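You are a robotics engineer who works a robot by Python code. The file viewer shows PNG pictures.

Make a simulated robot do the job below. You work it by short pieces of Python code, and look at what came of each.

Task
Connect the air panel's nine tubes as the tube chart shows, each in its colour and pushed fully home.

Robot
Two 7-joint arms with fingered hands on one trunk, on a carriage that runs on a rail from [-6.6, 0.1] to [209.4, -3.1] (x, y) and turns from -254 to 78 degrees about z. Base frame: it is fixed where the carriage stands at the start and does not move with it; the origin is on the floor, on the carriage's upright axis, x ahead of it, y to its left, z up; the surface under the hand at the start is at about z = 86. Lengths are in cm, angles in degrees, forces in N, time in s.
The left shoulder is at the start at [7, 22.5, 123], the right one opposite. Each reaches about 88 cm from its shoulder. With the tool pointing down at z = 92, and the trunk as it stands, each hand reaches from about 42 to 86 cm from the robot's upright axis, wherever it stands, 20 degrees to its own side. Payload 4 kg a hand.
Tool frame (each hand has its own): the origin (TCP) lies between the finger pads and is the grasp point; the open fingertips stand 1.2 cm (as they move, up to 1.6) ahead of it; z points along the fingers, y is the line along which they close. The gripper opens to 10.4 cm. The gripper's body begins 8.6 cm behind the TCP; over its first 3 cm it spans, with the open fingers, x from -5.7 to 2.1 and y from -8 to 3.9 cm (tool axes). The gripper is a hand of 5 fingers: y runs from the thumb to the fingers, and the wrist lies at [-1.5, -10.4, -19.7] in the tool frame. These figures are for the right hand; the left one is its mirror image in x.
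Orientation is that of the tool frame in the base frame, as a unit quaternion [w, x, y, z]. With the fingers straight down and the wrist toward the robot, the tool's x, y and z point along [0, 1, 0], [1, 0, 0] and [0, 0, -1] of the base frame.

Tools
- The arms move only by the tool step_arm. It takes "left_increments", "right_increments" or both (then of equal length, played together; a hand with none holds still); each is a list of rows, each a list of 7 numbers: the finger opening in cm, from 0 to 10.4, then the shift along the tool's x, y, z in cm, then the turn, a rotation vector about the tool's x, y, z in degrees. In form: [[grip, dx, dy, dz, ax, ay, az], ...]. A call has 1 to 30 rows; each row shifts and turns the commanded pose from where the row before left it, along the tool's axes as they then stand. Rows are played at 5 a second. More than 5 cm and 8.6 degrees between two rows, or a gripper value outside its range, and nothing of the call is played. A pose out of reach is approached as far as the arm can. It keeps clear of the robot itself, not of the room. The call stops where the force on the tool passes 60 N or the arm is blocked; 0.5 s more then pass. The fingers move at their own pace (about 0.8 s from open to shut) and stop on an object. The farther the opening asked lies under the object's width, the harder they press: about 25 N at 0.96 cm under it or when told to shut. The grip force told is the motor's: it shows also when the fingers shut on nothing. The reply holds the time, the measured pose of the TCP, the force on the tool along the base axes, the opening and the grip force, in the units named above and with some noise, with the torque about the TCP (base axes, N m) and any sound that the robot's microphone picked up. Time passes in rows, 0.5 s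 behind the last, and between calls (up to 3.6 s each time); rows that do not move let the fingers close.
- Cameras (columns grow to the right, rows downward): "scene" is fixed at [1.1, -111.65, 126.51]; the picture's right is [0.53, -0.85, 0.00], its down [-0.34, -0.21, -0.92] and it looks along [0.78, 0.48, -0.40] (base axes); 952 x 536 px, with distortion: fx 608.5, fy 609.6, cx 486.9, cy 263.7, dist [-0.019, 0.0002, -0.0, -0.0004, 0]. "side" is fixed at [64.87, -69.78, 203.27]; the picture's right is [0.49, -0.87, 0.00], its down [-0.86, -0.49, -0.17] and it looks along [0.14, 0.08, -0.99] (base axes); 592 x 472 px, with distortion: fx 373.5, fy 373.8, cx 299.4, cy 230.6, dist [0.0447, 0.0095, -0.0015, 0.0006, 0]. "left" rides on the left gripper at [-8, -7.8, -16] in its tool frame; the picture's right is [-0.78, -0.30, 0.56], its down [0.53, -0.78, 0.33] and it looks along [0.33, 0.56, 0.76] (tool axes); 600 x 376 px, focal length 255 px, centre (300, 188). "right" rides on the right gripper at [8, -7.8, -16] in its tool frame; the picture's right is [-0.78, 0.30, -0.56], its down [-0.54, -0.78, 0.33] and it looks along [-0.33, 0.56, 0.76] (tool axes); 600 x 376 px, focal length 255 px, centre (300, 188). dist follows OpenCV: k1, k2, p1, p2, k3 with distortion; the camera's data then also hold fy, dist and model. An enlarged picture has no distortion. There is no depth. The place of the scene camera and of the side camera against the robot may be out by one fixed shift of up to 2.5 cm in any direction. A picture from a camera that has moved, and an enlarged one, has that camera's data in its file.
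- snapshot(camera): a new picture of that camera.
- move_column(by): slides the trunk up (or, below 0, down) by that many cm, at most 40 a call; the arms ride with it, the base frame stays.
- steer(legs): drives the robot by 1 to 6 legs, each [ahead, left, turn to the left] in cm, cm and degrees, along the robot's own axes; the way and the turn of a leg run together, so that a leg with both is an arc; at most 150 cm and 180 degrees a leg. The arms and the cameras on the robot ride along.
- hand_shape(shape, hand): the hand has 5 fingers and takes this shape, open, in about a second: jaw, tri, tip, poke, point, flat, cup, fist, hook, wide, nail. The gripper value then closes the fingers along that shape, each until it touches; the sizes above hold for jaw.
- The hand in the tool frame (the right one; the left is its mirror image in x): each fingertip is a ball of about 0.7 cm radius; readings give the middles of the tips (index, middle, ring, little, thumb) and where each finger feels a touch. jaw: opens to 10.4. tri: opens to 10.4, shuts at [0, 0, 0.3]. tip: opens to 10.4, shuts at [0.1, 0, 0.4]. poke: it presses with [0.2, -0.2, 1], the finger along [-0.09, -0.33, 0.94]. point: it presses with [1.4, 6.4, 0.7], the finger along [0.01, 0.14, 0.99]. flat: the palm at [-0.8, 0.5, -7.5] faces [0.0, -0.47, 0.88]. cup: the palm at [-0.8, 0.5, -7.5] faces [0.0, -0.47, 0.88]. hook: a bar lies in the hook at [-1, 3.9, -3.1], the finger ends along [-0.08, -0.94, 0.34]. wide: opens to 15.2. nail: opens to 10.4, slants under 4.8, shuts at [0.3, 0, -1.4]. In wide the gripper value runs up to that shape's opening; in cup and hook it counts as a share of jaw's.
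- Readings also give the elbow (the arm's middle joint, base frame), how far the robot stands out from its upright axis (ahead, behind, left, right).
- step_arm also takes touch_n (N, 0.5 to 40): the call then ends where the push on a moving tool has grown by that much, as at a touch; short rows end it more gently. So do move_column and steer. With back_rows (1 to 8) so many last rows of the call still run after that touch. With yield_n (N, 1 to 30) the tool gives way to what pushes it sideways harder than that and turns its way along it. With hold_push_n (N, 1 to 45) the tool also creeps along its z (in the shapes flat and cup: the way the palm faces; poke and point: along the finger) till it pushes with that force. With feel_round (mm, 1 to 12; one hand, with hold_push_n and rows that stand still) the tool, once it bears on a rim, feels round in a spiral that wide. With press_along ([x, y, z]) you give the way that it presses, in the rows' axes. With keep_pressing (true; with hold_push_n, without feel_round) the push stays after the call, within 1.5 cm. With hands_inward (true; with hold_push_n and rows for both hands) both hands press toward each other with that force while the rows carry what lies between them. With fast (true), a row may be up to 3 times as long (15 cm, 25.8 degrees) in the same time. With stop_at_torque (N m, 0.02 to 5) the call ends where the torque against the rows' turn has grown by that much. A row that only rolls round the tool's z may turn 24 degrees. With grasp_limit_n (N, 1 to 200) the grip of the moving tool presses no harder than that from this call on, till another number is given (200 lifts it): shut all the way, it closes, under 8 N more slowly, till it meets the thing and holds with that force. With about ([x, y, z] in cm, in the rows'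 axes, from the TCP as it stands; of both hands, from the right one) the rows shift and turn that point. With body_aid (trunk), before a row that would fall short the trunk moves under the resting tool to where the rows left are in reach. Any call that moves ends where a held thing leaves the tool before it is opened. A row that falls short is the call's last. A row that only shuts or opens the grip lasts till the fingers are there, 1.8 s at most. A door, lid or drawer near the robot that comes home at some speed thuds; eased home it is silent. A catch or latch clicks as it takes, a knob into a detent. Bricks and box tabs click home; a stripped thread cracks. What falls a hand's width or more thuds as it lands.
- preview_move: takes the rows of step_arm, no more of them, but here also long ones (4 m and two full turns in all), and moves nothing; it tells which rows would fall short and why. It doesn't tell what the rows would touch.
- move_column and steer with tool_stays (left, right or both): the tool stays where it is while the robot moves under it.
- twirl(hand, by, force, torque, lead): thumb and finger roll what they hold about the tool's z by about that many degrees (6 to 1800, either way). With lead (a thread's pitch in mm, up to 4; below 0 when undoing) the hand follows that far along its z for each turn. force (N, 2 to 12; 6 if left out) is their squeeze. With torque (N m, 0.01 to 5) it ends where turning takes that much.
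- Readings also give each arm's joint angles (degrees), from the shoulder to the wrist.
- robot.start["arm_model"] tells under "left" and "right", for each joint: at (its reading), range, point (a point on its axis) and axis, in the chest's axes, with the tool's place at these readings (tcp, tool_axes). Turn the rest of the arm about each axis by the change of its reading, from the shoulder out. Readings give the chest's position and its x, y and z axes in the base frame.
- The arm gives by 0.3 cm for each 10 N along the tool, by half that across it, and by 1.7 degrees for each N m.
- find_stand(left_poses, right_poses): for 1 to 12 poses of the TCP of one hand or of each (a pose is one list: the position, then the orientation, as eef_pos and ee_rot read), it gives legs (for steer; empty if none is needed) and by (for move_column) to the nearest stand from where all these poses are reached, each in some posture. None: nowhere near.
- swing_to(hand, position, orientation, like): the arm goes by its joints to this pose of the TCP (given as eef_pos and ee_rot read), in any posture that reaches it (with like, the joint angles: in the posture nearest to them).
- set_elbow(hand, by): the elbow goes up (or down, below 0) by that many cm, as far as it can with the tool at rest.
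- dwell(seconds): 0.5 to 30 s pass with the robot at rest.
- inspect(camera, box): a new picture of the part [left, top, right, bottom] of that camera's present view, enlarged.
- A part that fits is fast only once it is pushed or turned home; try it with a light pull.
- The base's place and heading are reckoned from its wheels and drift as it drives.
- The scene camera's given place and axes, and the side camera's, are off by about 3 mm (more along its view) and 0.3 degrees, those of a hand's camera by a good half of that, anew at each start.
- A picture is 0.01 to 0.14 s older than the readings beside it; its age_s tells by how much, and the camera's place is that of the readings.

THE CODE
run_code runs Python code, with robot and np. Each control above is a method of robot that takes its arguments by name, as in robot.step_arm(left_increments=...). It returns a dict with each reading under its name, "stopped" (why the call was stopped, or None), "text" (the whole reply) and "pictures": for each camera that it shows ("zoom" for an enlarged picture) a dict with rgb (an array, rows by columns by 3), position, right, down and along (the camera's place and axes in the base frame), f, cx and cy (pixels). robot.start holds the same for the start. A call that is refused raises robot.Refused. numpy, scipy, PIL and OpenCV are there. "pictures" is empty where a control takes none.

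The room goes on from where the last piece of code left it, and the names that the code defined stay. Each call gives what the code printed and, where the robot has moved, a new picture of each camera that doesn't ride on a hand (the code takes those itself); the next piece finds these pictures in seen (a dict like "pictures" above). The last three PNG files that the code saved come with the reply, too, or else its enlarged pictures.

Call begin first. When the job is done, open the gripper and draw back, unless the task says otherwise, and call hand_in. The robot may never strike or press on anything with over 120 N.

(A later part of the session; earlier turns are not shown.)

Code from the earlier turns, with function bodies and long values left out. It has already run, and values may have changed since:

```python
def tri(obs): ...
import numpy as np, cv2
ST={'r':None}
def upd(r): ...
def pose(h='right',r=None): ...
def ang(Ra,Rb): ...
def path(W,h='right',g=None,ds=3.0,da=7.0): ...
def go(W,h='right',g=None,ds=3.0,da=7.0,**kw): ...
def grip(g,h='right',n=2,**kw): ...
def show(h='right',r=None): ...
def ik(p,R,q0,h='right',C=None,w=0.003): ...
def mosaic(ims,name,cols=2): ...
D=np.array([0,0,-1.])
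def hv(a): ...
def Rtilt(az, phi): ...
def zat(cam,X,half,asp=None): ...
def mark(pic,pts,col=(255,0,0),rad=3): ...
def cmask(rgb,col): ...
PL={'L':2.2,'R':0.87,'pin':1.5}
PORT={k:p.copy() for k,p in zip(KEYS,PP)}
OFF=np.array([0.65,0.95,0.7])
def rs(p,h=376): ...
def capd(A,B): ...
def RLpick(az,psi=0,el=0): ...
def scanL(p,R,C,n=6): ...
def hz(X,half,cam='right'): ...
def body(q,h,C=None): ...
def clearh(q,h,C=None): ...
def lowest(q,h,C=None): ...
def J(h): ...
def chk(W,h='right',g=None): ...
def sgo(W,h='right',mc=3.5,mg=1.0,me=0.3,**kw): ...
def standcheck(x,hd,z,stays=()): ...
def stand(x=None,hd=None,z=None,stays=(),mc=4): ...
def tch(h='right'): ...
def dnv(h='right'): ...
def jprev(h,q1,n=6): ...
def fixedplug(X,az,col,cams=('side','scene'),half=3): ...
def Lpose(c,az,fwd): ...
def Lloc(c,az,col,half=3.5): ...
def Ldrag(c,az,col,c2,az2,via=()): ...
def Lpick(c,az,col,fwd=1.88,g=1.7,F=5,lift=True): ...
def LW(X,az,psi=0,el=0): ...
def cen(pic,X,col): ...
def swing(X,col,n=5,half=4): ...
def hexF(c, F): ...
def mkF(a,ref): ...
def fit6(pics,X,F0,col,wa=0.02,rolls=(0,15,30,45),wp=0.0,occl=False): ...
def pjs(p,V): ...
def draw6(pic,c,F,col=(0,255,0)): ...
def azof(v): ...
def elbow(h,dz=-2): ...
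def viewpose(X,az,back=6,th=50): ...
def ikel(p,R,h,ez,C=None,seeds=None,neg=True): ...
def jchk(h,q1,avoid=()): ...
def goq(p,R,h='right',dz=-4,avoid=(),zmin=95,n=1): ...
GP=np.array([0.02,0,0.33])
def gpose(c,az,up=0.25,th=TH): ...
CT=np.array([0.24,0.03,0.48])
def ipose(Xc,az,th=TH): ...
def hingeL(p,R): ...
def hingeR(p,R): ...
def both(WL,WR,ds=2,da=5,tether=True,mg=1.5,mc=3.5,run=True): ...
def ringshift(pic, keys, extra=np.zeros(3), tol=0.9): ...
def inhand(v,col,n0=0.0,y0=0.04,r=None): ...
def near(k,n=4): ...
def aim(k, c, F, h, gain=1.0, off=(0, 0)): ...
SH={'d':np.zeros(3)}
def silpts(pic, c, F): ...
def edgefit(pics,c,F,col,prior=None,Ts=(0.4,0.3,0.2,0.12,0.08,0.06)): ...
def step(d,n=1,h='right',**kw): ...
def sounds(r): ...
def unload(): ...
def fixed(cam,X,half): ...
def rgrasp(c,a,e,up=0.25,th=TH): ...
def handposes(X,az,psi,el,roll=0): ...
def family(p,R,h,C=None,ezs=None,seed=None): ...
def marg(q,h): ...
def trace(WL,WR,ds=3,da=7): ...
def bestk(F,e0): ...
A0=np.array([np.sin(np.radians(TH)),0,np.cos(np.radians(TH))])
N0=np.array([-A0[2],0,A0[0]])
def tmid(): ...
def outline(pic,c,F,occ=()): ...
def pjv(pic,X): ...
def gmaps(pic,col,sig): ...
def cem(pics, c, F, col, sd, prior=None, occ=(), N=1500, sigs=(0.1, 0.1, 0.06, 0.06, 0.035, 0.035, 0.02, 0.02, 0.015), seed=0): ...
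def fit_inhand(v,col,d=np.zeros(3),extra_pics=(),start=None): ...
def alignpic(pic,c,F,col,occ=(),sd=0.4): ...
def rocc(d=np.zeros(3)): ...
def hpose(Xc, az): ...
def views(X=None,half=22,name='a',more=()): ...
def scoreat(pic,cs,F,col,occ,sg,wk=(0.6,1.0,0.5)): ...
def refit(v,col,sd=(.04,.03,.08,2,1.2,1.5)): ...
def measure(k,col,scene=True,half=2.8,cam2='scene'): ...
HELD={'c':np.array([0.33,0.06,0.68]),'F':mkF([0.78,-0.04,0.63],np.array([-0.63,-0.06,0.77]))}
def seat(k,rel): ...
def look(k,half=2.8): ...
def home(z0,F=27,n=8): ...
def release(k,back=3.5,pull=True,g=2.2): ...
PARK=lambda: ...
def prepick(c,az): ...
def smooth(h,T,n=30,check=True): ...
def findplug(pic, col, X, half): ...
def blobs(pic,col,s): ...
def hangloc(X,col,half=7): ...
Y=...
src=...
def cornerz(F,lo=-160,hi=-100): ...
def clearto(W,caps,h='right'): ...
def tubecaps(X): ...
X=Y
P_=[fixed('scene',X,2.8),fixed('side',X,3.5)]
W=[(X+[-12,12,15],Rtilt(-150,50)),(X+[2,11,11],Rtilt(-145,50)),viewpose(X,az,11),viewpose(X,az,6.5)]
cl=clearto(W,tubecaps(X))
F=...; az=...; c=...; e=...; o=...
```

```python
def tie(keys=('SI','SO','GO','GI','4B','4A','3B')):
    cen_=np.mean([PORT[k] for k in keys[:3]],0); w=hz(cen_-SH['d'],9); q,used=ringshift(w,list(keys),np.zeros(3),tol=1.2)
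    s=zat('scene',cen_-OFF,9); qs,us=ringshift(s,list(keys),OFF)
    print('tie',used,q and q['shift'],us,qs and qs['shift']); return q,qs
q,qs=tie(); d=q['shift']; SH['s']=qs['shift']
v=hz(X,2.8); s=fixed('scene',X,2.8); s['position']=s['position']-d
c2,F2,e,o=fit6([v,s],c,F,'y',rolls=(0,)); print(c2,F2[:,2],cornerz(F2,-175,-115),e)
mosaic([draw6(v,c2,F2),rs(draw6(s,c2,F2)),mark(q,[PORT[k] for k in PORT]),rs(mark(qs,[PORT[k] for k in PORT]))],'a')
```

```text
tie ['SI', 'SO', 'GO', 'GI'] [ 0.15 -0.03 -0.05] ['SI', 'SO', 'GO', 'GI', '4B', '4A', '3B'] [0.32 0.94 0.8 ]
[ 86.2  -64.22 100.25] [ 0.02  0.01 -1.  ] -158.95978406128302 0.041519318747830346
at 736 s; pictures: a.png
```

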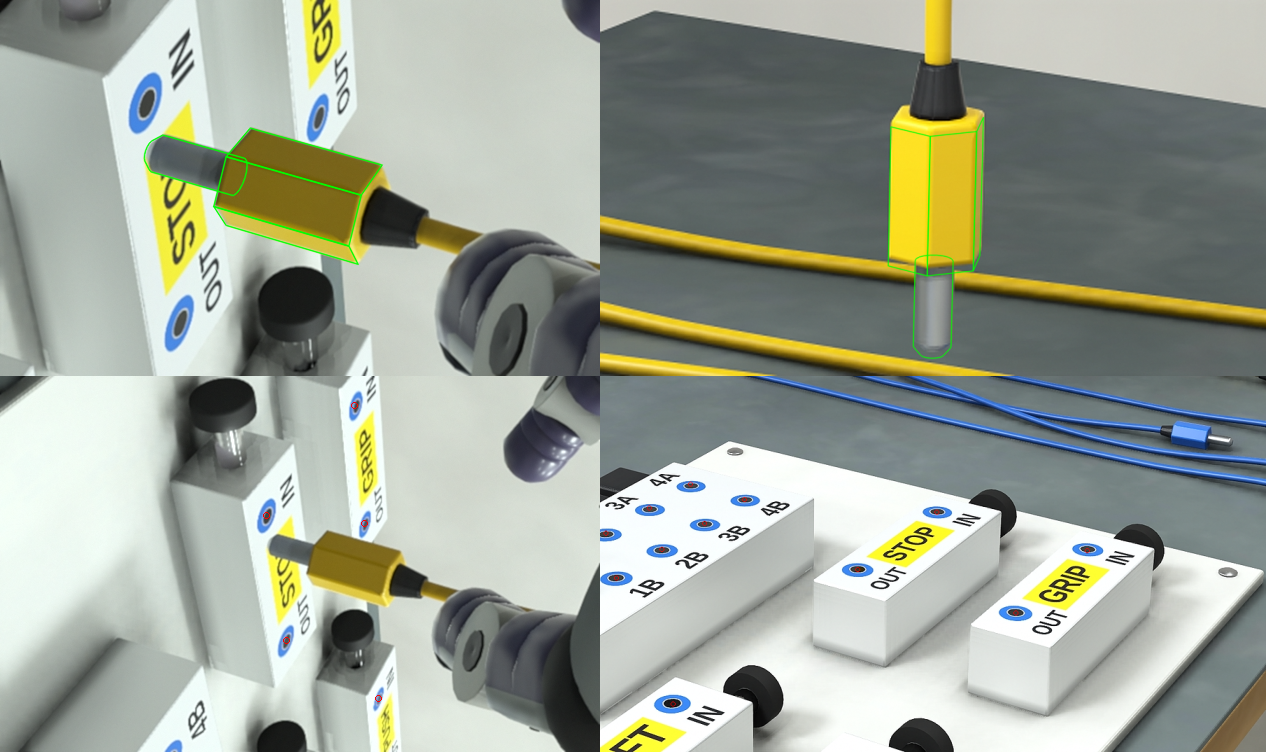

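```python
PL.update(L=2.16,R=0.745,pin=1.5)
def exact(T,h='right',tol=0.05,n=2,**kw):
    for i in range(n):
        upd(robot.dwell(seconds=0.5)); p,R=pose(h)
        if np.linalg.norm(p-T[0])<tol: break
        step(T[0]-p,n=1,h=h,**kw)
def grabhang(X,az,col):
    p,R=gpose(X,az); sgo([(p-R[:,2]*2.6,R)],ds=1.0,da=3); upd(robot.dwell(seconds=1.0))
    v=hz(X,2.8); c,F,e,o=fit6([v],X,mkF(D,hv(az)),col,rolls=(0,-15,15)); az2=cornerz(F,az-30,az+30); print('plug',c,F[:,2],round(az2,1),round(e,3))
    if e>0.03: mosaic([draw6(v,c,F)],'a'); raise RuntimeError('poor fit')
    p,R=gpose(c,az2); sgo([(p-R[:,2]*1.4,R),(p,R)],ds=0.5,da=2); exact((p,R))
    v1=hz(c,2.8); c1,F1,e1,o=fit6([v1],c,F,col,rolls=(0,)); pp,RR=pose(); print('in tool',RR.T@(c1-pp),round(e1,3))
    return c1,F1,draw6(v1,c1,F1)
def closeon(col):
    grip(1.7); 
    for F_ in (4,10,18,25): grip(0,n=2,grasp_limit_n=F_)
    tch(); p,R=pose(); v=hz(p+R@CT,2.8); ct,Ft,sc=fit_inhand(v,col); HELD['c'],HELD['F']=ct,Ft
    print('held',ct,Ft[:,2],Ft[:,0],sc); return v
c1,F1,im=grabhang(c2,-159,'y'); mosaic([im,rs(fixed('scene',c1,3.5))],'a')
```

```text
plug [ 86.36 -64.08 100.31] [ 0.06  0.02 -1.  ] -155.3 0.017
in tool [0.14 0.25 0.91] 0.009
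at 742 s; pictures: scene, side, a.png
```

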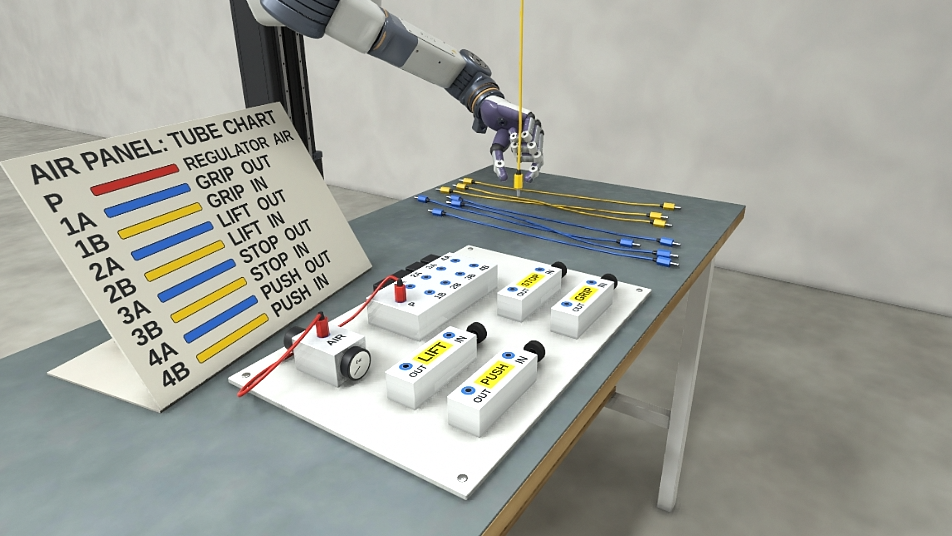

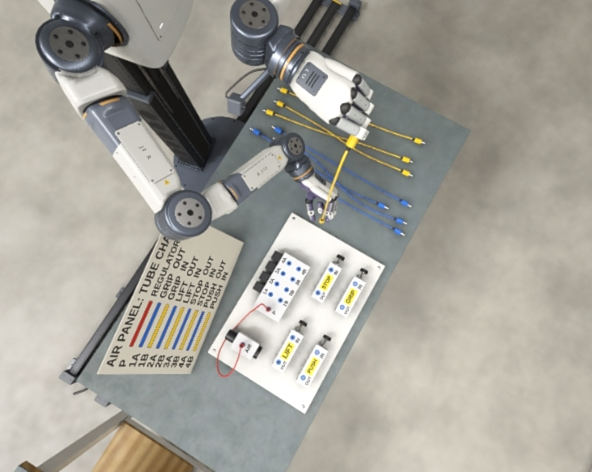

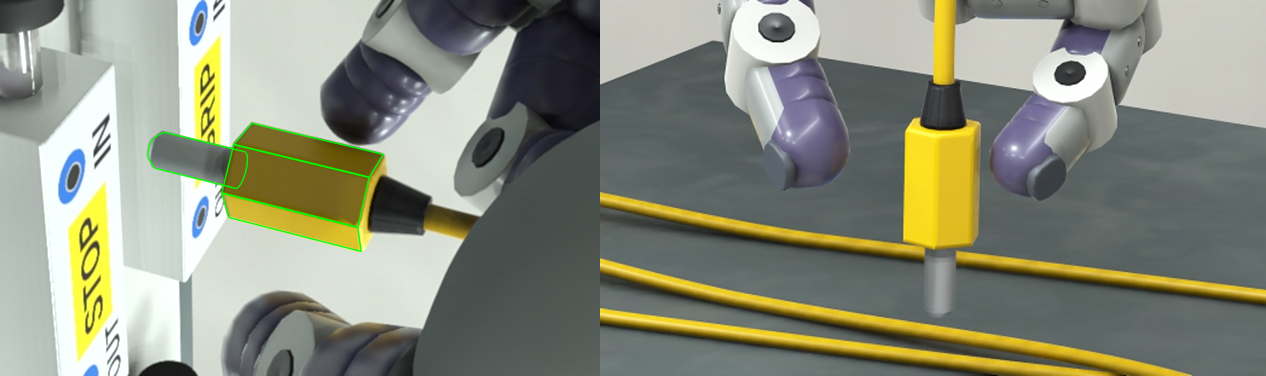

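```python
def centre(c,F,col,az=None,a=None,n=3):
    for i in range(n):
        p,R=pose(); e=bestk(F,R@N0); T=rgrasp(c,D if a is None else F[:,2],e); T=(T[0]-T[1]@[0,0.03,0],T[1])
        err=np.linalg.norm(T[0]-p)
        if err<0.12 and ang(R,T[1])<4: break
        go([T],ds=0.5,da=2); exact(T); v=hz(c,2.8); c,F,e1,o=fit6([v],c,F,col,rolls=(0,-10,10)); p,R=pose(); print('in tool',R.T@(c-p),R.T@F[:,2],round(e1,3))
        if e1>0.03: mosaic([draw6(v,c,F)],'a'); raise RuntimeError('poor fit')
    return c,F
c1,F1=centre(c1,F1,'y'); s0=fixed('scene',c1,3.5)
v=closeon('y'); p,R=pose(); s1=fixed('scene',c1,3.5)
mosaic([rs(s0),draw6(v,p+R@HELD['c'],R@HELD['F']),rs(draw6(s1,p+R@HELD['c'],R@HELD['F']))],'a')
```

```text
in tool [0.16 0.02 0.35] [0.76 0.   0.65] 0.008
in tool [0.07 0.08 0.26] [0.76 0.01 0.65] 0.008
in tool [0.05 0.06 0.6 ] [0.76 0.   0.65] 0.008
   r touch [[0.02, 0.58, 0.47], [-0.04, -0.59, 0.25]]  tips [0.02, 0.97, 0.36] [-0.23, -1.12, 0.36] w 0.58 24.9 F [0.0, 0.22, -0.29]
held [-0.12 -0.14  0.77] [ 0.77 -0.14  0.62] [-0.63 -0.04  0.78] [[0.44, 0.66, 0.63]]
at 755 s; pictures: scene, side, a.png
```

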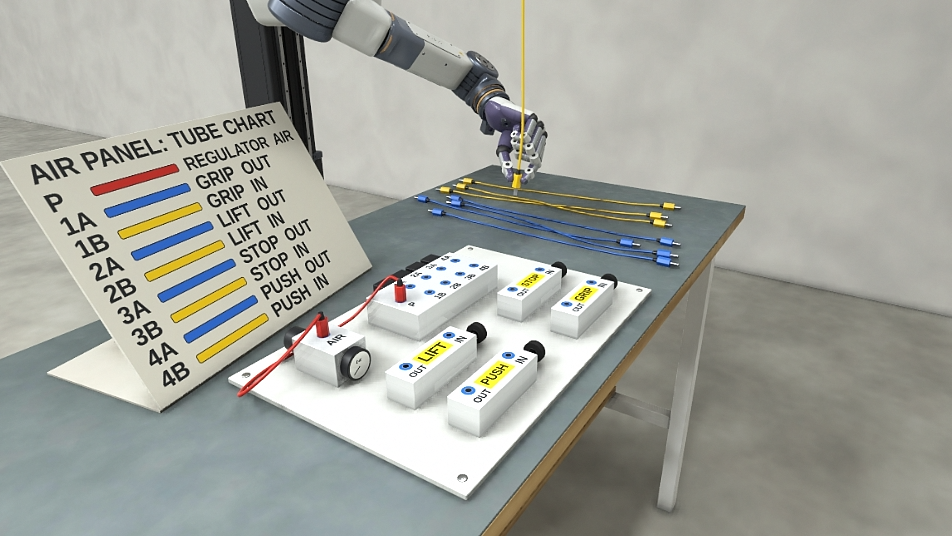

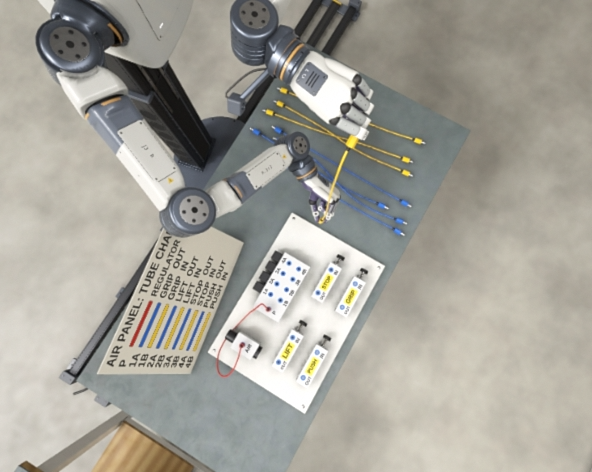

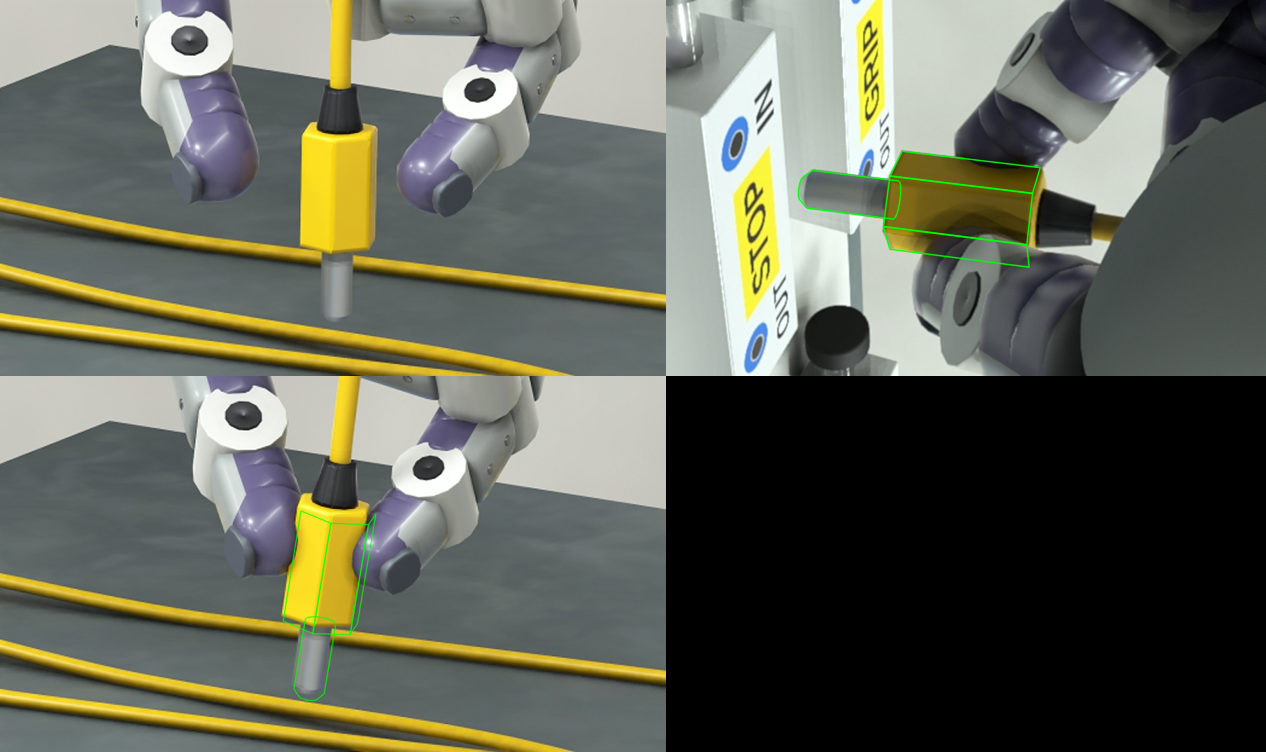

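```python
def centre(c,F,col,hang=True,n=5,wait=2.5,up=0.3):
    want=GP+A0*up-N0*0.03+[0,0.02,0]
    for i in range(n):
        upd(robot.dwell(seconds=wait)); p,R=pose(); v=hz(c,2.8); c,F,e1,o=fit6([v],c,F,col,rolls=(0,-10,10)); er=R.T@(c-p)-want
        T=rgrasp(c,D if hang else F[:,2],bestk(F,R@N0)); da=ang(R,T[1])
        print('  centre: along',round(er@A0,2),'y',round(er[1],2),'N',round(er@N0,2),'turn',round(da,1),'fit',round(e1,3))
        if e1>0.03: mosaic([draw6(v,c,F)],'a'); raise RuntimeError('poor fit')
        if abs(er@A0)<0.15 and abs(er[1])<0.15 and abs(er@N0)<0.09 and da<5: return c,F
        if da>=5: go([(c-T[1]@want,T[1])],ds=0.5,da=2)
        else: step(R@er*0.9,n=3)
    raise RuntimeError('not centred')
grip(2.6,n=3); c1,F1=centre(c1,F1,'y'); 
v=closeon('y'); p,R=pose(); s1=fixed('scene',c1,3.5)
mosaic([draw6(v,p+R@HELD['c'],R@HELD['F']),rs(draw6(s1,p+R@HELD['c'],R@HELD['F']))],'a')
```

```text
centre: along -0.12 y -0.11 N 0.42 turn 18.3 fit 0.011
  centre: along 0.21 y 0.16 N 0.02 turn 1.7 fit 0.008
  centre: along -0.08 y -0.09 N -0.33 turn 1.7 fit 0.009
  centre: along -0.14 y 0.01 N 0.07 turn 1.5 fit 0.008
   r touch [[0.16, 0.57, 0.34], [-0.05, -0.67, 0.12]]  tips [0.15, 0.97, 0.31] [0.02, -1.23, 0.18] w 0.98 24.9 F [0.04, -0.16, 0.05]
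held [-0.   -0.28  0.8 ] [ 0.73 -0.08  0.67] [-0.68 -0.15  0.72] [[0.38, 0.56, 0.55]]
at 775 s; pictures: scene, side, a.png
```

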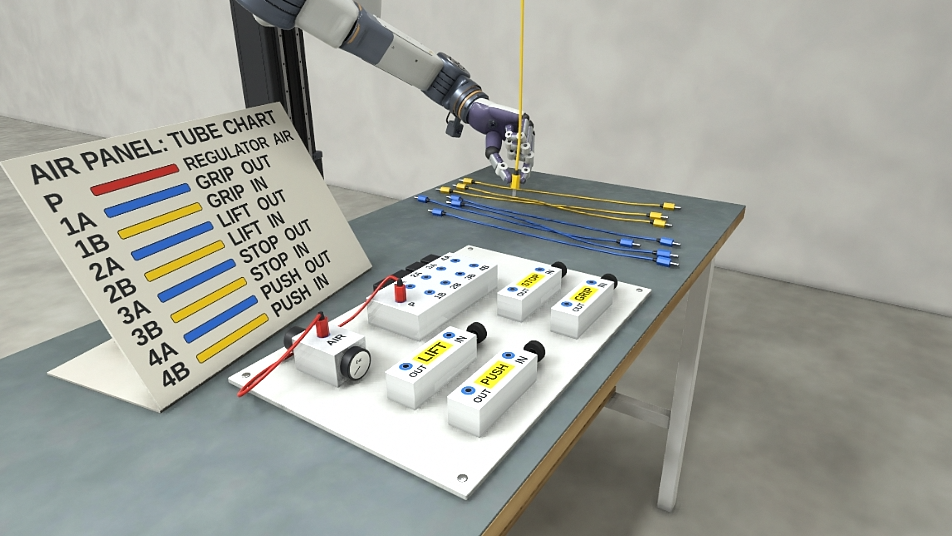

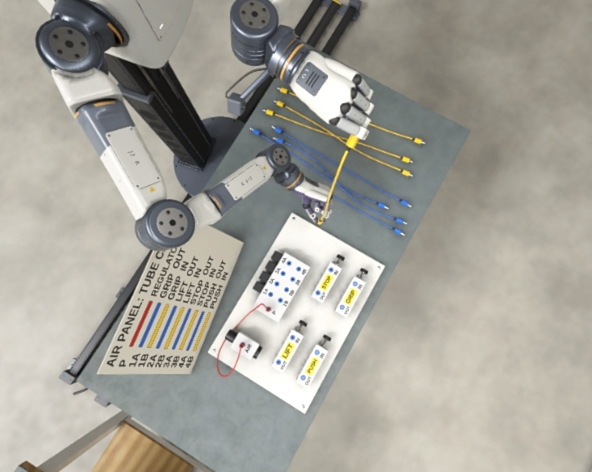

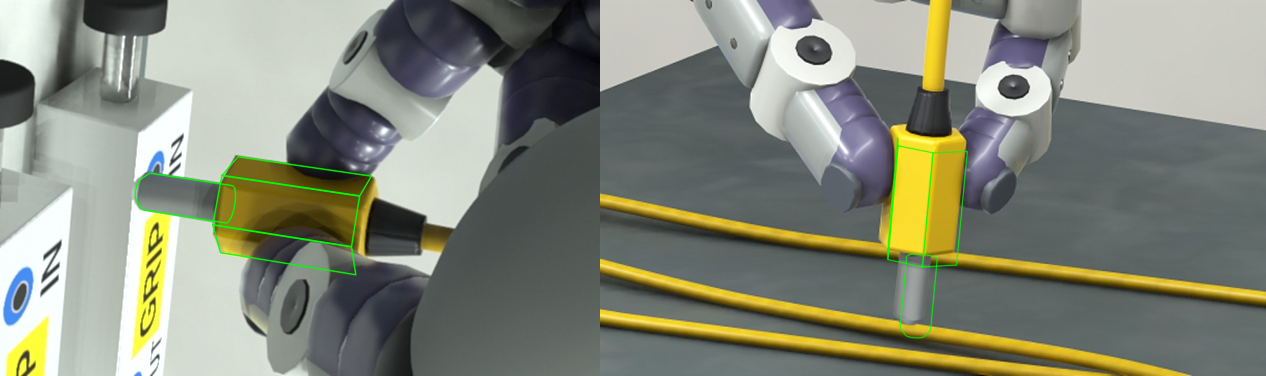

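```python
p,R=pose(); t=fixed('side',p,3.0); f=np.array(ST['r']['right_fingertips'])
t2=dict(t); t2['rgb']=cv2.resize(t['rgb'],None,fx=1.5,fy=1.5,interpolation=cv2.INTER_CUBIC)
mosaic([t2['rgb'],mark(draw6(t,p+R@HELD['c'],R@HELD['F']),[p+R@f[0],p+R@f[4]])],'a'); show()
```

```text
right p [ 86.17 -64.09 100.7 ] z [-0.6  -0.48 -0.64] y [ 0.63 -0.78  0.  ] F [0.04, -0.16, 0.05] w 0.98 24.9 q [66.5, 45.2, -106.3, 103.4, -0.5, -71.5, 47.6] el [63.55, -39.07, 129.82] base [103.48, -1.89, -80.3] 140.15
at 775 s; pictures: a.png
```

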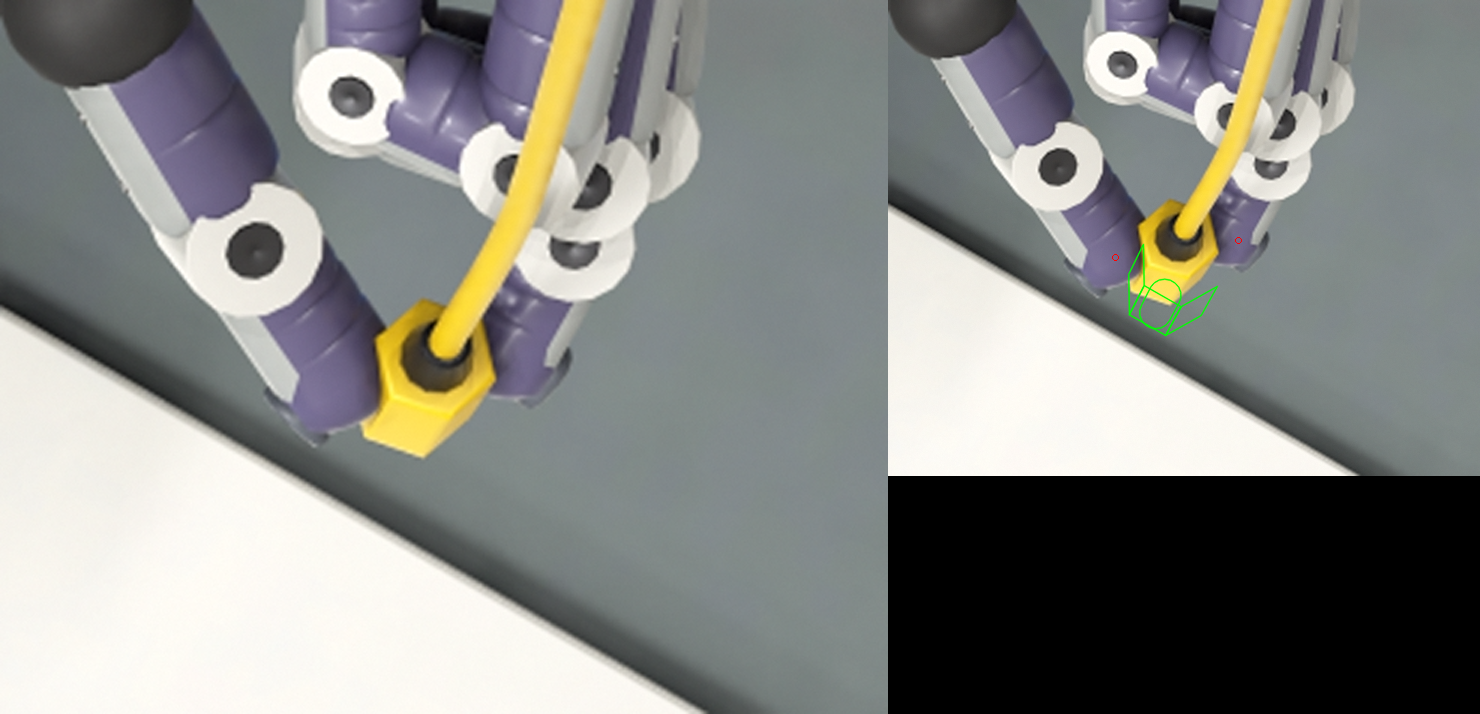

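```python
def circ(pic,Xs,r=0.7,col=(255,0,0)):
    im=pic['rgb'].copy()
    for X_ in Xs:
        u=pjs(pic,np.array(X_))[0]; cv2.circle(im,(int(u[0]),int(u[1])),int(r*pic['f']/((X_-pic['position'])@pic['along'])),col,1,cv2.LINE_AA)
    q=dict(pic); q['rgb']=im; return q
Fs=[]
for i in range(4): upd(robot.dwell(seconds=0.5)); f=np.array(ST['r']['right_fingertips']); Fs.append(f[[0,4]]); print(f[[0,4]].tolist(),ST['r']['right_touch'][0],ST['r']['right_touch'][4])
p,R=pose(); v=hz(p+R@CT,2.8); s=fixed('scene',p,3); T_=[p+R@x for x in np.mean(Fs,0)]
mosaic([circ(v,T_),rs(circ(s,T_)),rs(circ(fixed('side',p,3.0),T_))],'a')
```

```text
[[0.12, 0.84, 0.3], [0.02, -1.23, 0.18]] [0.11, 0.54, 0.31] [0.12, -0.66, 0.2]
[[0.12, 0.84, 0.3], [0.02, -1.23, 0.18]] [0.07, 0.59, 0.31] [0.09, -0.68, 0.17]
[[0.12, 0.84, 0.3], [0.02, -1.23, 0.18]] [0.1, 0.56, 0.33] [0.09, -0.77, 0.14]
[[0.12, 0.84, 0.3], [0.02, -1.23, 0.18]] [0.08, 0.61, 0.22] [0.17, -0.72, 0.27]
at 777 s; pictures: scene, side, a.png
```

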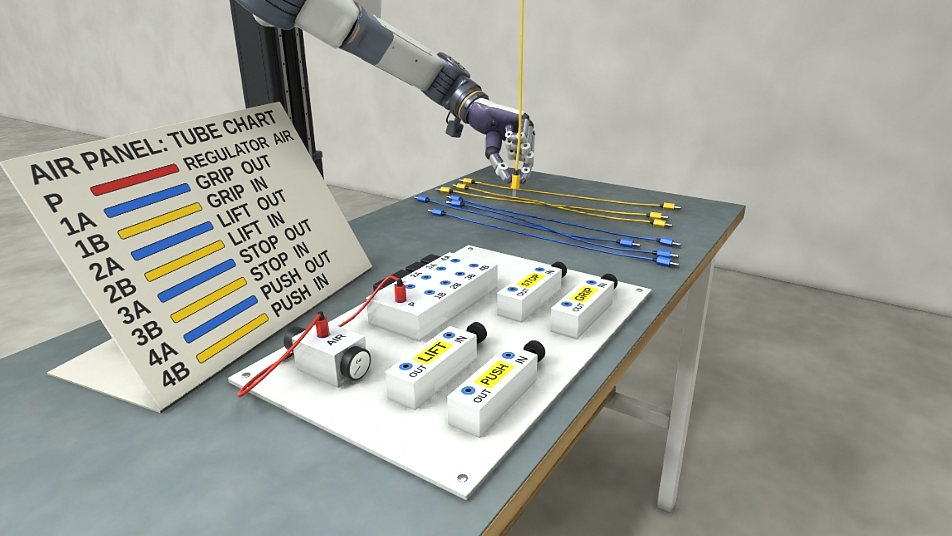

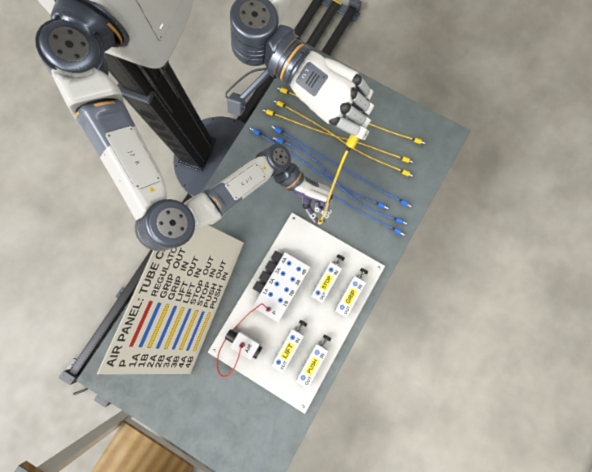

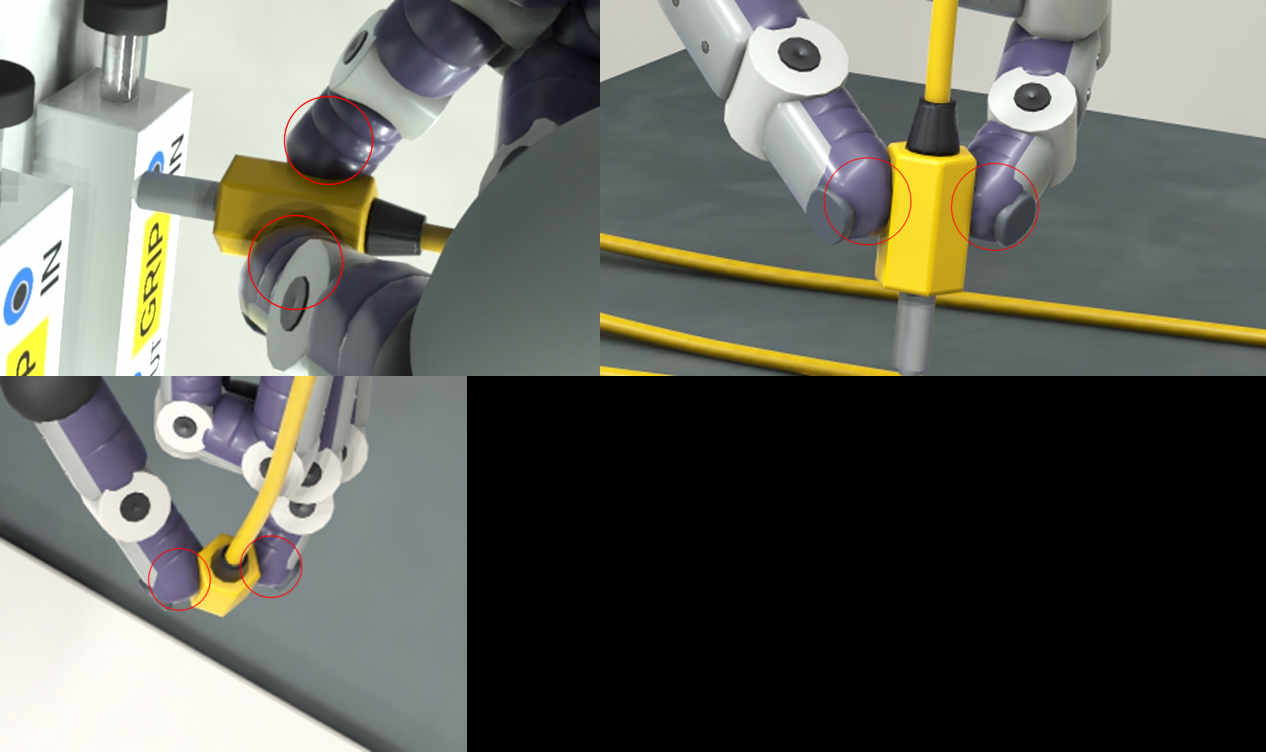

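```python
src='''
def fit_inhand(v,col,d=np.zeros(3),extra_pics=(),start=None):
    p,R=pose(); f=np.array(ST['r']['right_fingertips']); m=(f[0]+f[4])/2; m[1]-=0.1; m[[0,2]]=(m[[0,2]]+[0.08,0.3])/2; M=p+d+R@m
    def prior(cs,G):
        g=np.einsum('nij,ni->nj',G,M-cs); return (g[:,1]/0.1)**2+((g[:,0]+0.05)/0.06)**2
    c0,F0,sd=(M+R@A0*0.3,R@mkF(A0,N0),[.1,.15,.2,6,5,4]) if start is None else (p+d+R@start[0],R@start[1],[.08,.05,.1,3,3,3])
    c,F,sc=cem([v]+list(extra_pics),c0,F0,col,sd,prior,occ=rocc(d))
    return R.T@(c-p-d),R.T@F,sc
'''
open('lib7.py','a').write(src); exec(src)
ct,Ft,sc=fit_inhand(v,'y'); print(ct,Ft[:,2],Ft[:,0],sc)
s2,dl,F2,sc2=alignpic(s,p+R@ct,R@Ft,'y',rocc()); t2,dl2,F3,sc3=alignpic(fixed('side',p,3.0),p+R@ct,R@Ft,'y',rocc()); print(dl,dl2,sc2,sc3)
ct,Ft,sc=fit_inhand(v,'y',extra_pics=[s2,t2],start=(ct,Ft)); print(ct,Ft[:,2],Ft[:,0],sc); HELD['c'],HELD['F']=ct,Ft
mosaic([draw6(v,p+R@ct,R@Ft),rs(draw6(s2,p+R@ct,R@Ft)),rs(draw6(t2,p+R@ct,R@Ft))],'a')
WL=[LW([91,-66,141],-10,45,20),LW([88,-70,131],-10,45,15),LW([88,-70,124],-10,45,10)]
W=[hpose([76,-65,100],-150),hpose([65,-65,99],-155),hpose(PORT['1B']+[0,0,5.5],-155)]
trace(WL,W); print([round(np.linalg.norm(hingeL(*a)-hingeR(*b)),1) for a,b in zip(WL,W)],np.linalg.norm(hingeL(*pose('left'))-hingeR(*pose())))
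```

```text
[ 0.13 -0.43  0.46] [ 0.73 -0.07  0.68] [-0.68  0.03  0.73] [[0.48, 0.58, 0.5]]
[ 0.04 -0.1  -0.09] [ 0.22 -0.05  0.03] [[0.65, 0.36, 0.45]] [[0.79, None, None]]
[ 0.13 -0.43  0.47] [ 0.76 -0.09  0.65] [-0.64  0.07  0.76] [[0.47, 0.58, 0.52], [0.65, 0.24, 0.54], [0.71, None, None]]
0 gap 17.5 ((4, 1), 4) 4 chart 8.9 err 0.0 |q6| 67 jm 14 L [102, -9, -91, 80, 20, -71, 68] R [65, 55, -106, 102, -5, -67, 56]
1 gap 14.0 ((4, 1), 4) 4 chart 7.3 err 0.0 |q6| 58 jm 8 L [91, -15, -97, 66, 9, -63, 78] R [64, 65, -106, 97, -8, -58, 60]
2 gap 13.6 ((4, 1), 3) 3 chart 5.6 err 0.0 |q6| 51 jm 8 L [83, -15, -101, 64, 1, -61, 88] R [61, 66, -107, 91, -13, -51, 65]
[np.float64(39.2), np.float64(34.9), np.float64(34.3)] 43.73127925910692
at 777 s; pictures: a.png
```

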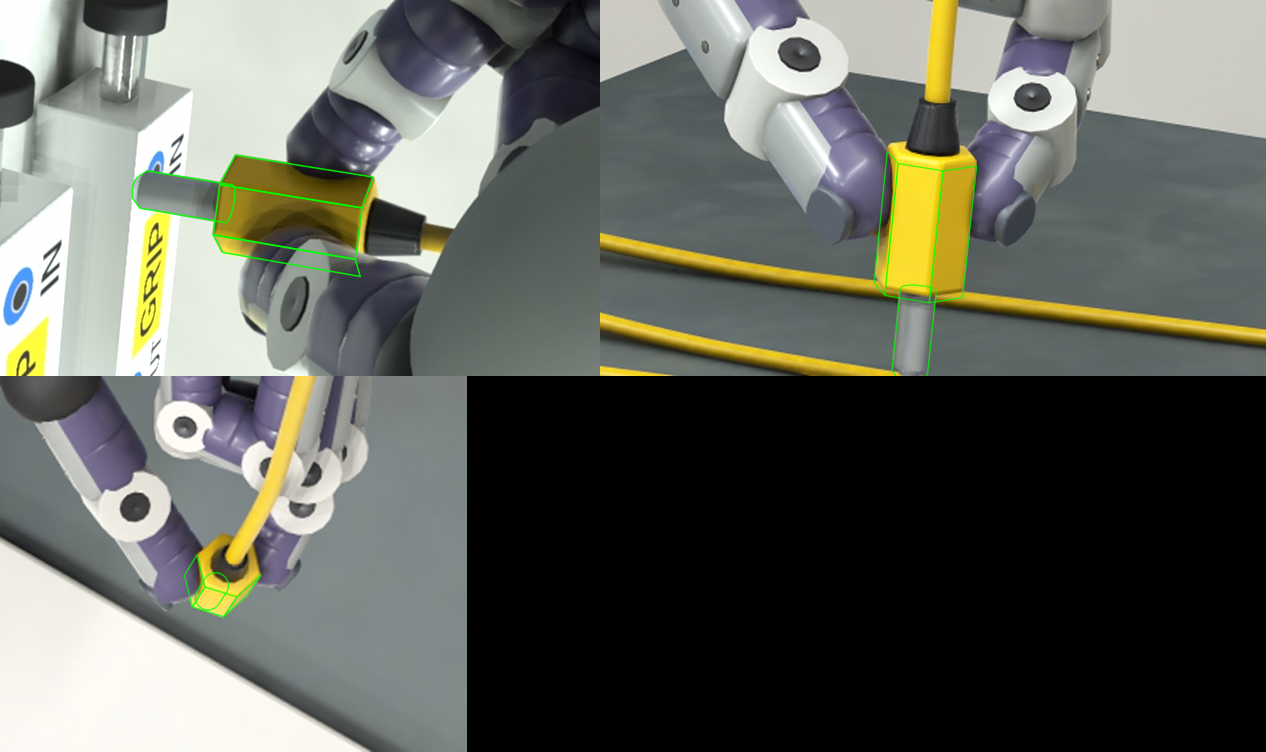

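```python
def Lfor(T,xy,span,az=-20,psi=45,el=20):
    hr=hingeR(*T); Lp=LW([xy[0],xy[1],120],az,psi,el); hl=hingeL(*Lp); dz=np.sqrt(span**2-((hl-hr)[:2]**2).sum())-(hl-hr)[2]
    return Lp[0]+[0,0,dz],Lp[1]
W=[hpose([84,-64,100.5],-143),hpose([76,-65,100],-150),hpose([66,-65,99],-157),hpose(PORT['1B']+[0,0,4.6],-160)]
WL=[Lfor(W[0],(92,-67),42,-12),Lfor(W[1],(91,-71),41.5,-18),Lfor(W[2],(89,-74),41,-22),Lfor(W[3],(88,-75),39.5,-25)]
trace(WL,W); print([w[0].round(1) for w in WL]); print(both(WL,W,run=False))
```

```text
0 gap 20.0 ((4, 0), 1) 2 chart 9.8 err 0.0 |q6| 71 jm 16 L [105, -7, -88, 78, 25, -67, 62] R [65, 48, -106, 104, -6, -71, 53]
1 gap 20.9 ((4, 1), 1) 3 chart 8.9 err 0.0 |q6| 67 jm 15 L [102, -8, -89, 70, 23, -54, 60] R [65, 55, -106, 102, -5, -67, 56]
2 gap 21.2 ((4, 1), 3) 4 chart 7.6 err 0.0 |q6| 61 jm 12 L [96, -11, -92, 60, 18, -43, 61] R [64, 63, -106, 97, -6, -61, 60]
3 gap 19.6 ((4, 1), 3) 3 chart 5.7 err 0.0 |q6| 56 jm 10 L [87, -13, -94, 55, 6, -36, 68] R [60, 63, -106, 89, -9, -56, 66]
[array([ 92.3, -68.2, 145.1]), array([ 91.2, -72.2, 142.5]), array([ 89.1, -75.2, 137.1]), array([ 88. , -76.2, 128.7])]
{'chart': 5.7, 'err': 0.0, 'gap': 19.6, 'low': 99.0, 'span': 42.8}
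at 777 s; pictures: none, as the robot has not moved
```

```python
both(WL,W,tether=False,ds=1.5,da=4); tch(); tch('left'); SH['d']=np.array([0.15,-0.03,-0.05])
rel,c,F,ims=measure('1B','y',half=3.2)
views([70,-68,105],20,more=ims)
```

```text
r touch [[0.14, 0.52, 0.29], [0.07, -0.68, 0.14]]  tips [0.12, 0.84, 0.3] [0.09, -1.23, 0.22] w 0.88 24.3 F [-1.0, 0.3, 0.0]
   l touch [[-0.24, -0.03, -0.9], [-0.35, -0.49, -1.09]]  tips [-0.4, 0.54, -1.47] [-0.29, -0.87, -1.43] w 0.01 15.2 F [-0.5, 0.7, -0.7]
1B tip-port [ 0.25 -0.2   1.91] axis [ 0.04 -0.06 -1.  ] rings 2 3 d [-0.05 -0.12 -0.02] t 0.06 margin 10.8 in-hand [ 0.21 -0.53  0.55] [ 0.08 -0.1   0.09] [ 0.77 -0.02  0.64] [[0.35, 0.63, 0.35]]
at 783 s; pictures: scene, side, a.png
```

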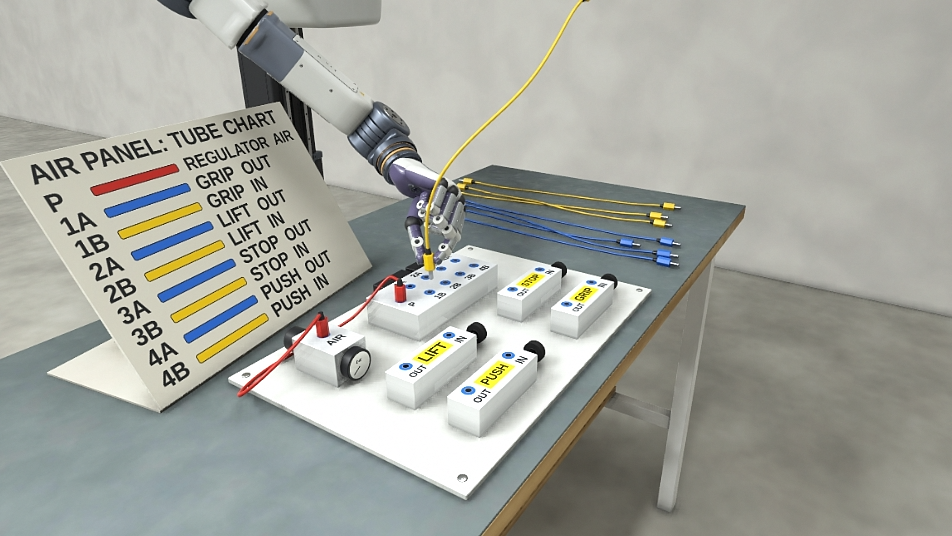

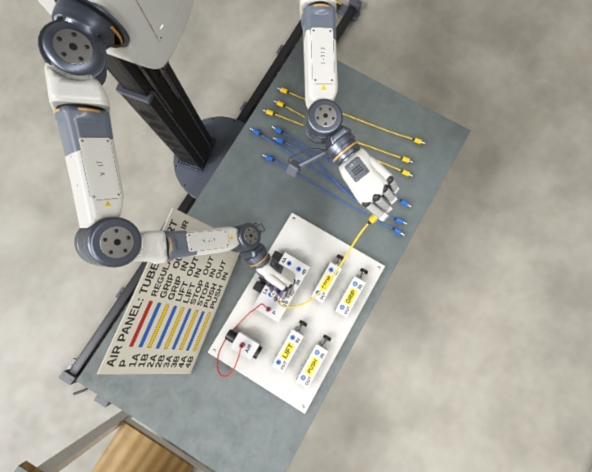

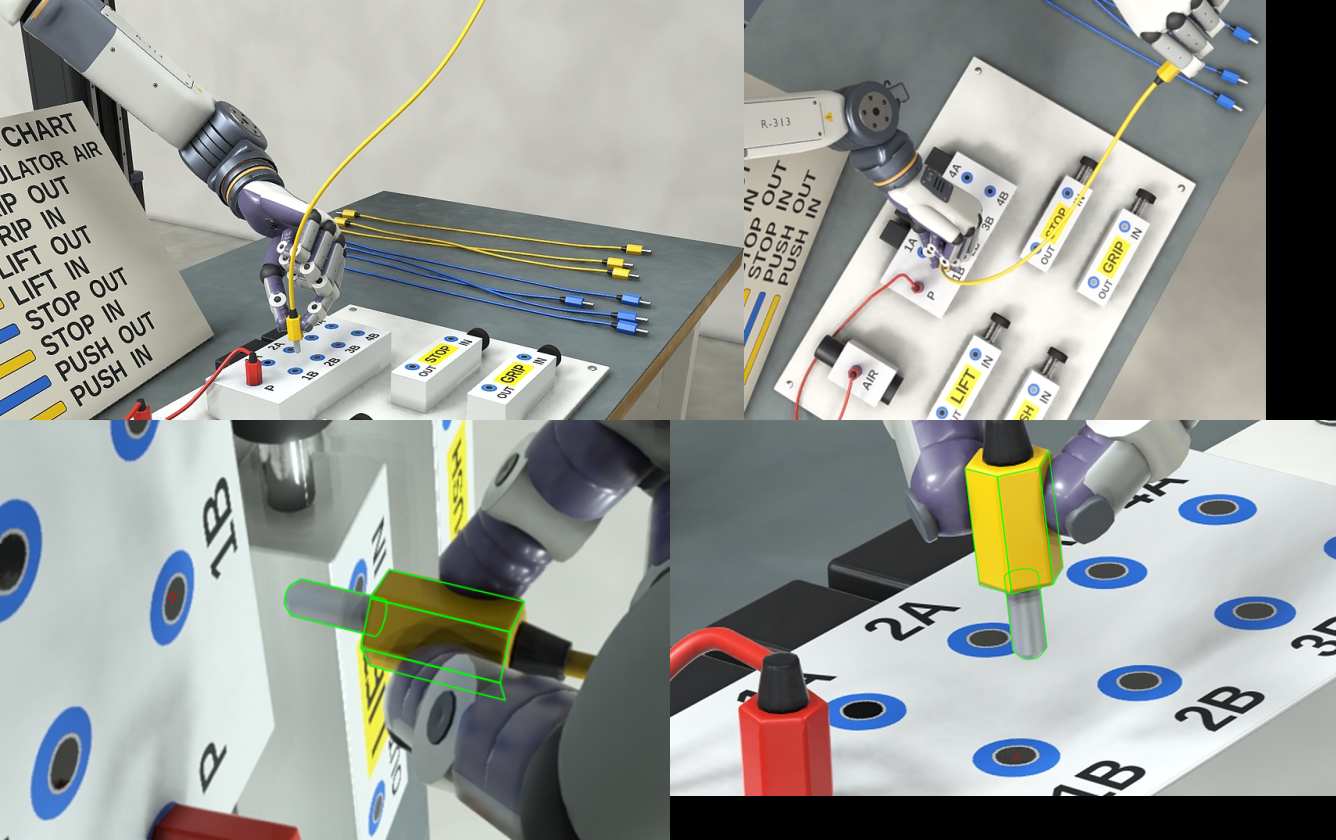

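```python
T=aim('1B',c,F,0.7); both([(pose('left')[0]+[0,0,-1.5],pose('left')[1])],[T],ds=0.7,da=2,tether=False)
rel,c,F,ims=measure('1B','y'); mosaic(ims,'a'); tch()
```

```text
1B tip-port [-0.15  0.07  0.72] axis [-0.02  0.03 -1.  ] rings 2 3 d [-0.05  0.03  0.03] t -0.04 margin 1.1 in-hand [ 0.2  -0.32  0.47] [-0.    0.21 -0.08] [ 0.76 -0.05  0.64] [[0.47, 0.68, 0.38]]
   r touch [[0.11, 0.62, 0.37], [0.06, -0.67, 0.24]]  tips [0.12, 0.84, 0.3] [-0.03, -1.26, 0.15] w 0.93 25.0 F [0.36, 0.31, -0.15]
at 785 s; pictures: scene, side, a.png
```

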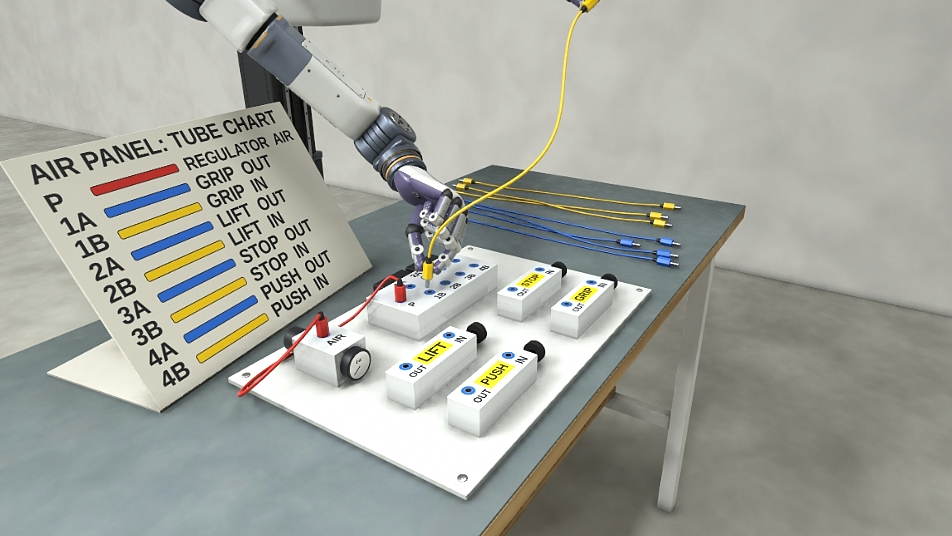

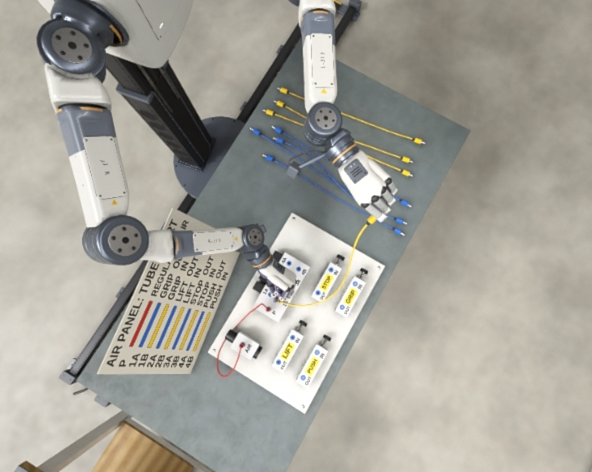

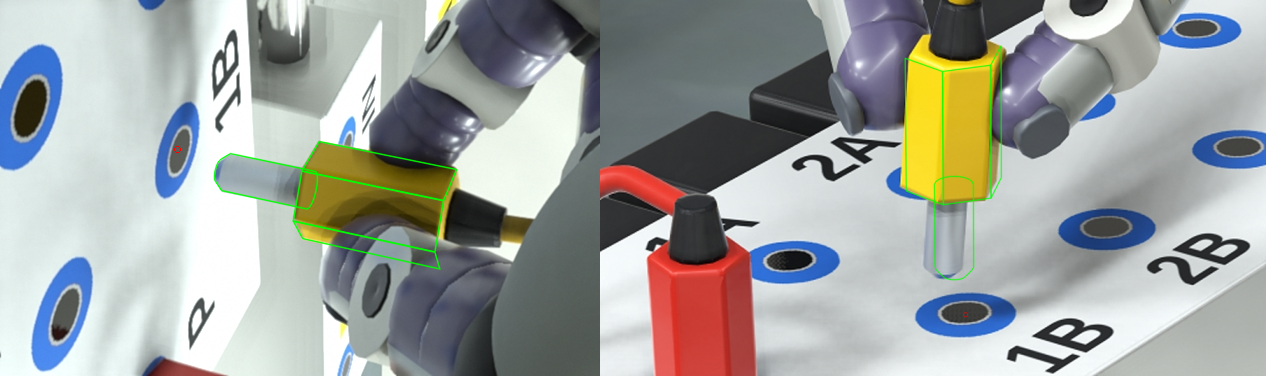

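```python
IM=[]
for i in range(4):
    rel,c,F,ims=measure('1B','y'); IM+=ims; tch()
mosaic(IM[:2]+IM[-2:],'a')
```

```text
1B tip-port [-0.18  0.25  0.78] axis [-0.04  0.08 -1.  ] rings 1 3 d [-0.    0.06  0.05] t -0.06 margin 6.5 in-hand [ 0.16 -0.32  0.46] [-0.04  0.   -0.01] [ 0.76 -0.11  0.64] [[0.44, 0.67, 0.47]]
   r touch [[0.04, 0.64, 0.3], [0.05, -0.72, 0.23]]  tips [0.22, 0.95, 0.28] [-0.03, -1.26, 0.15] w 0.93 25.6 F [-0.21, -0.18, 0.2]
1B tip-port [-0.18  0.25  0.78] axis [-0.05  0.08 -1.  ] rings 1 3 d [0.   0.07 0.06] t -0.02 margin 6.1 in-hand [ 0.17 -0.31  0.47] [0.   0.01 0.01] [ 0.76 -0.11  0.65] [[0.46, 0.67, 0.49]]
   r touch [[0.08, 0.64, 0.28], [0.11, -0.67, 0.2]]  tips [0.22, 0.95, 0.28] [-0.03, -1.26, 0.15] w 0.93 24.7 F [-0.15, 0.24, -0.24]
1B tip-port [-0.21  0.21  0.76] axis [-0.04  0.08 -1.  ] rings 1 3 d [-0.04  0.04  0.04] t 0.06 margin 5.8 in-hand [ 0.17 -0.3   0.48] [0.   0.   0.01] [ 0.76 -0.11  0.64] [[0.47, 0.67, 0.47]]
   r touch [[0.06, 0.62, 0.3], [0.08, -0.66, 0.22]]  tips [0.22, 0.95, 0.28] [-0.03, -1.26, 0.15] w 0.93 25.3 F [0.16, 0.02, -0.37]
1B tip-port [-0.17  0.24  0.77] axis [-0.04  0.08 -1.  ] rings 1 3 d [0.   0.08 0.06] t -0.06 margin 6.5 in-hand [ 0.17 -0.3   0.49] [-0.01  0.01  0.01] [ 0.76 -0.11  0.64] [[0.44, 0.67, 0.49]]
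   r touch [[0.07, 0.61, 0.31], [0.01, -0.69, 0.18]]  tips [0.22, 0.95, 0.28] [-0.03, -1.26, 0.15] w 0.93 25.3 F [-0.15, 0.15, 0.02]
at 787 s; pictures: scene, side, a.png
```

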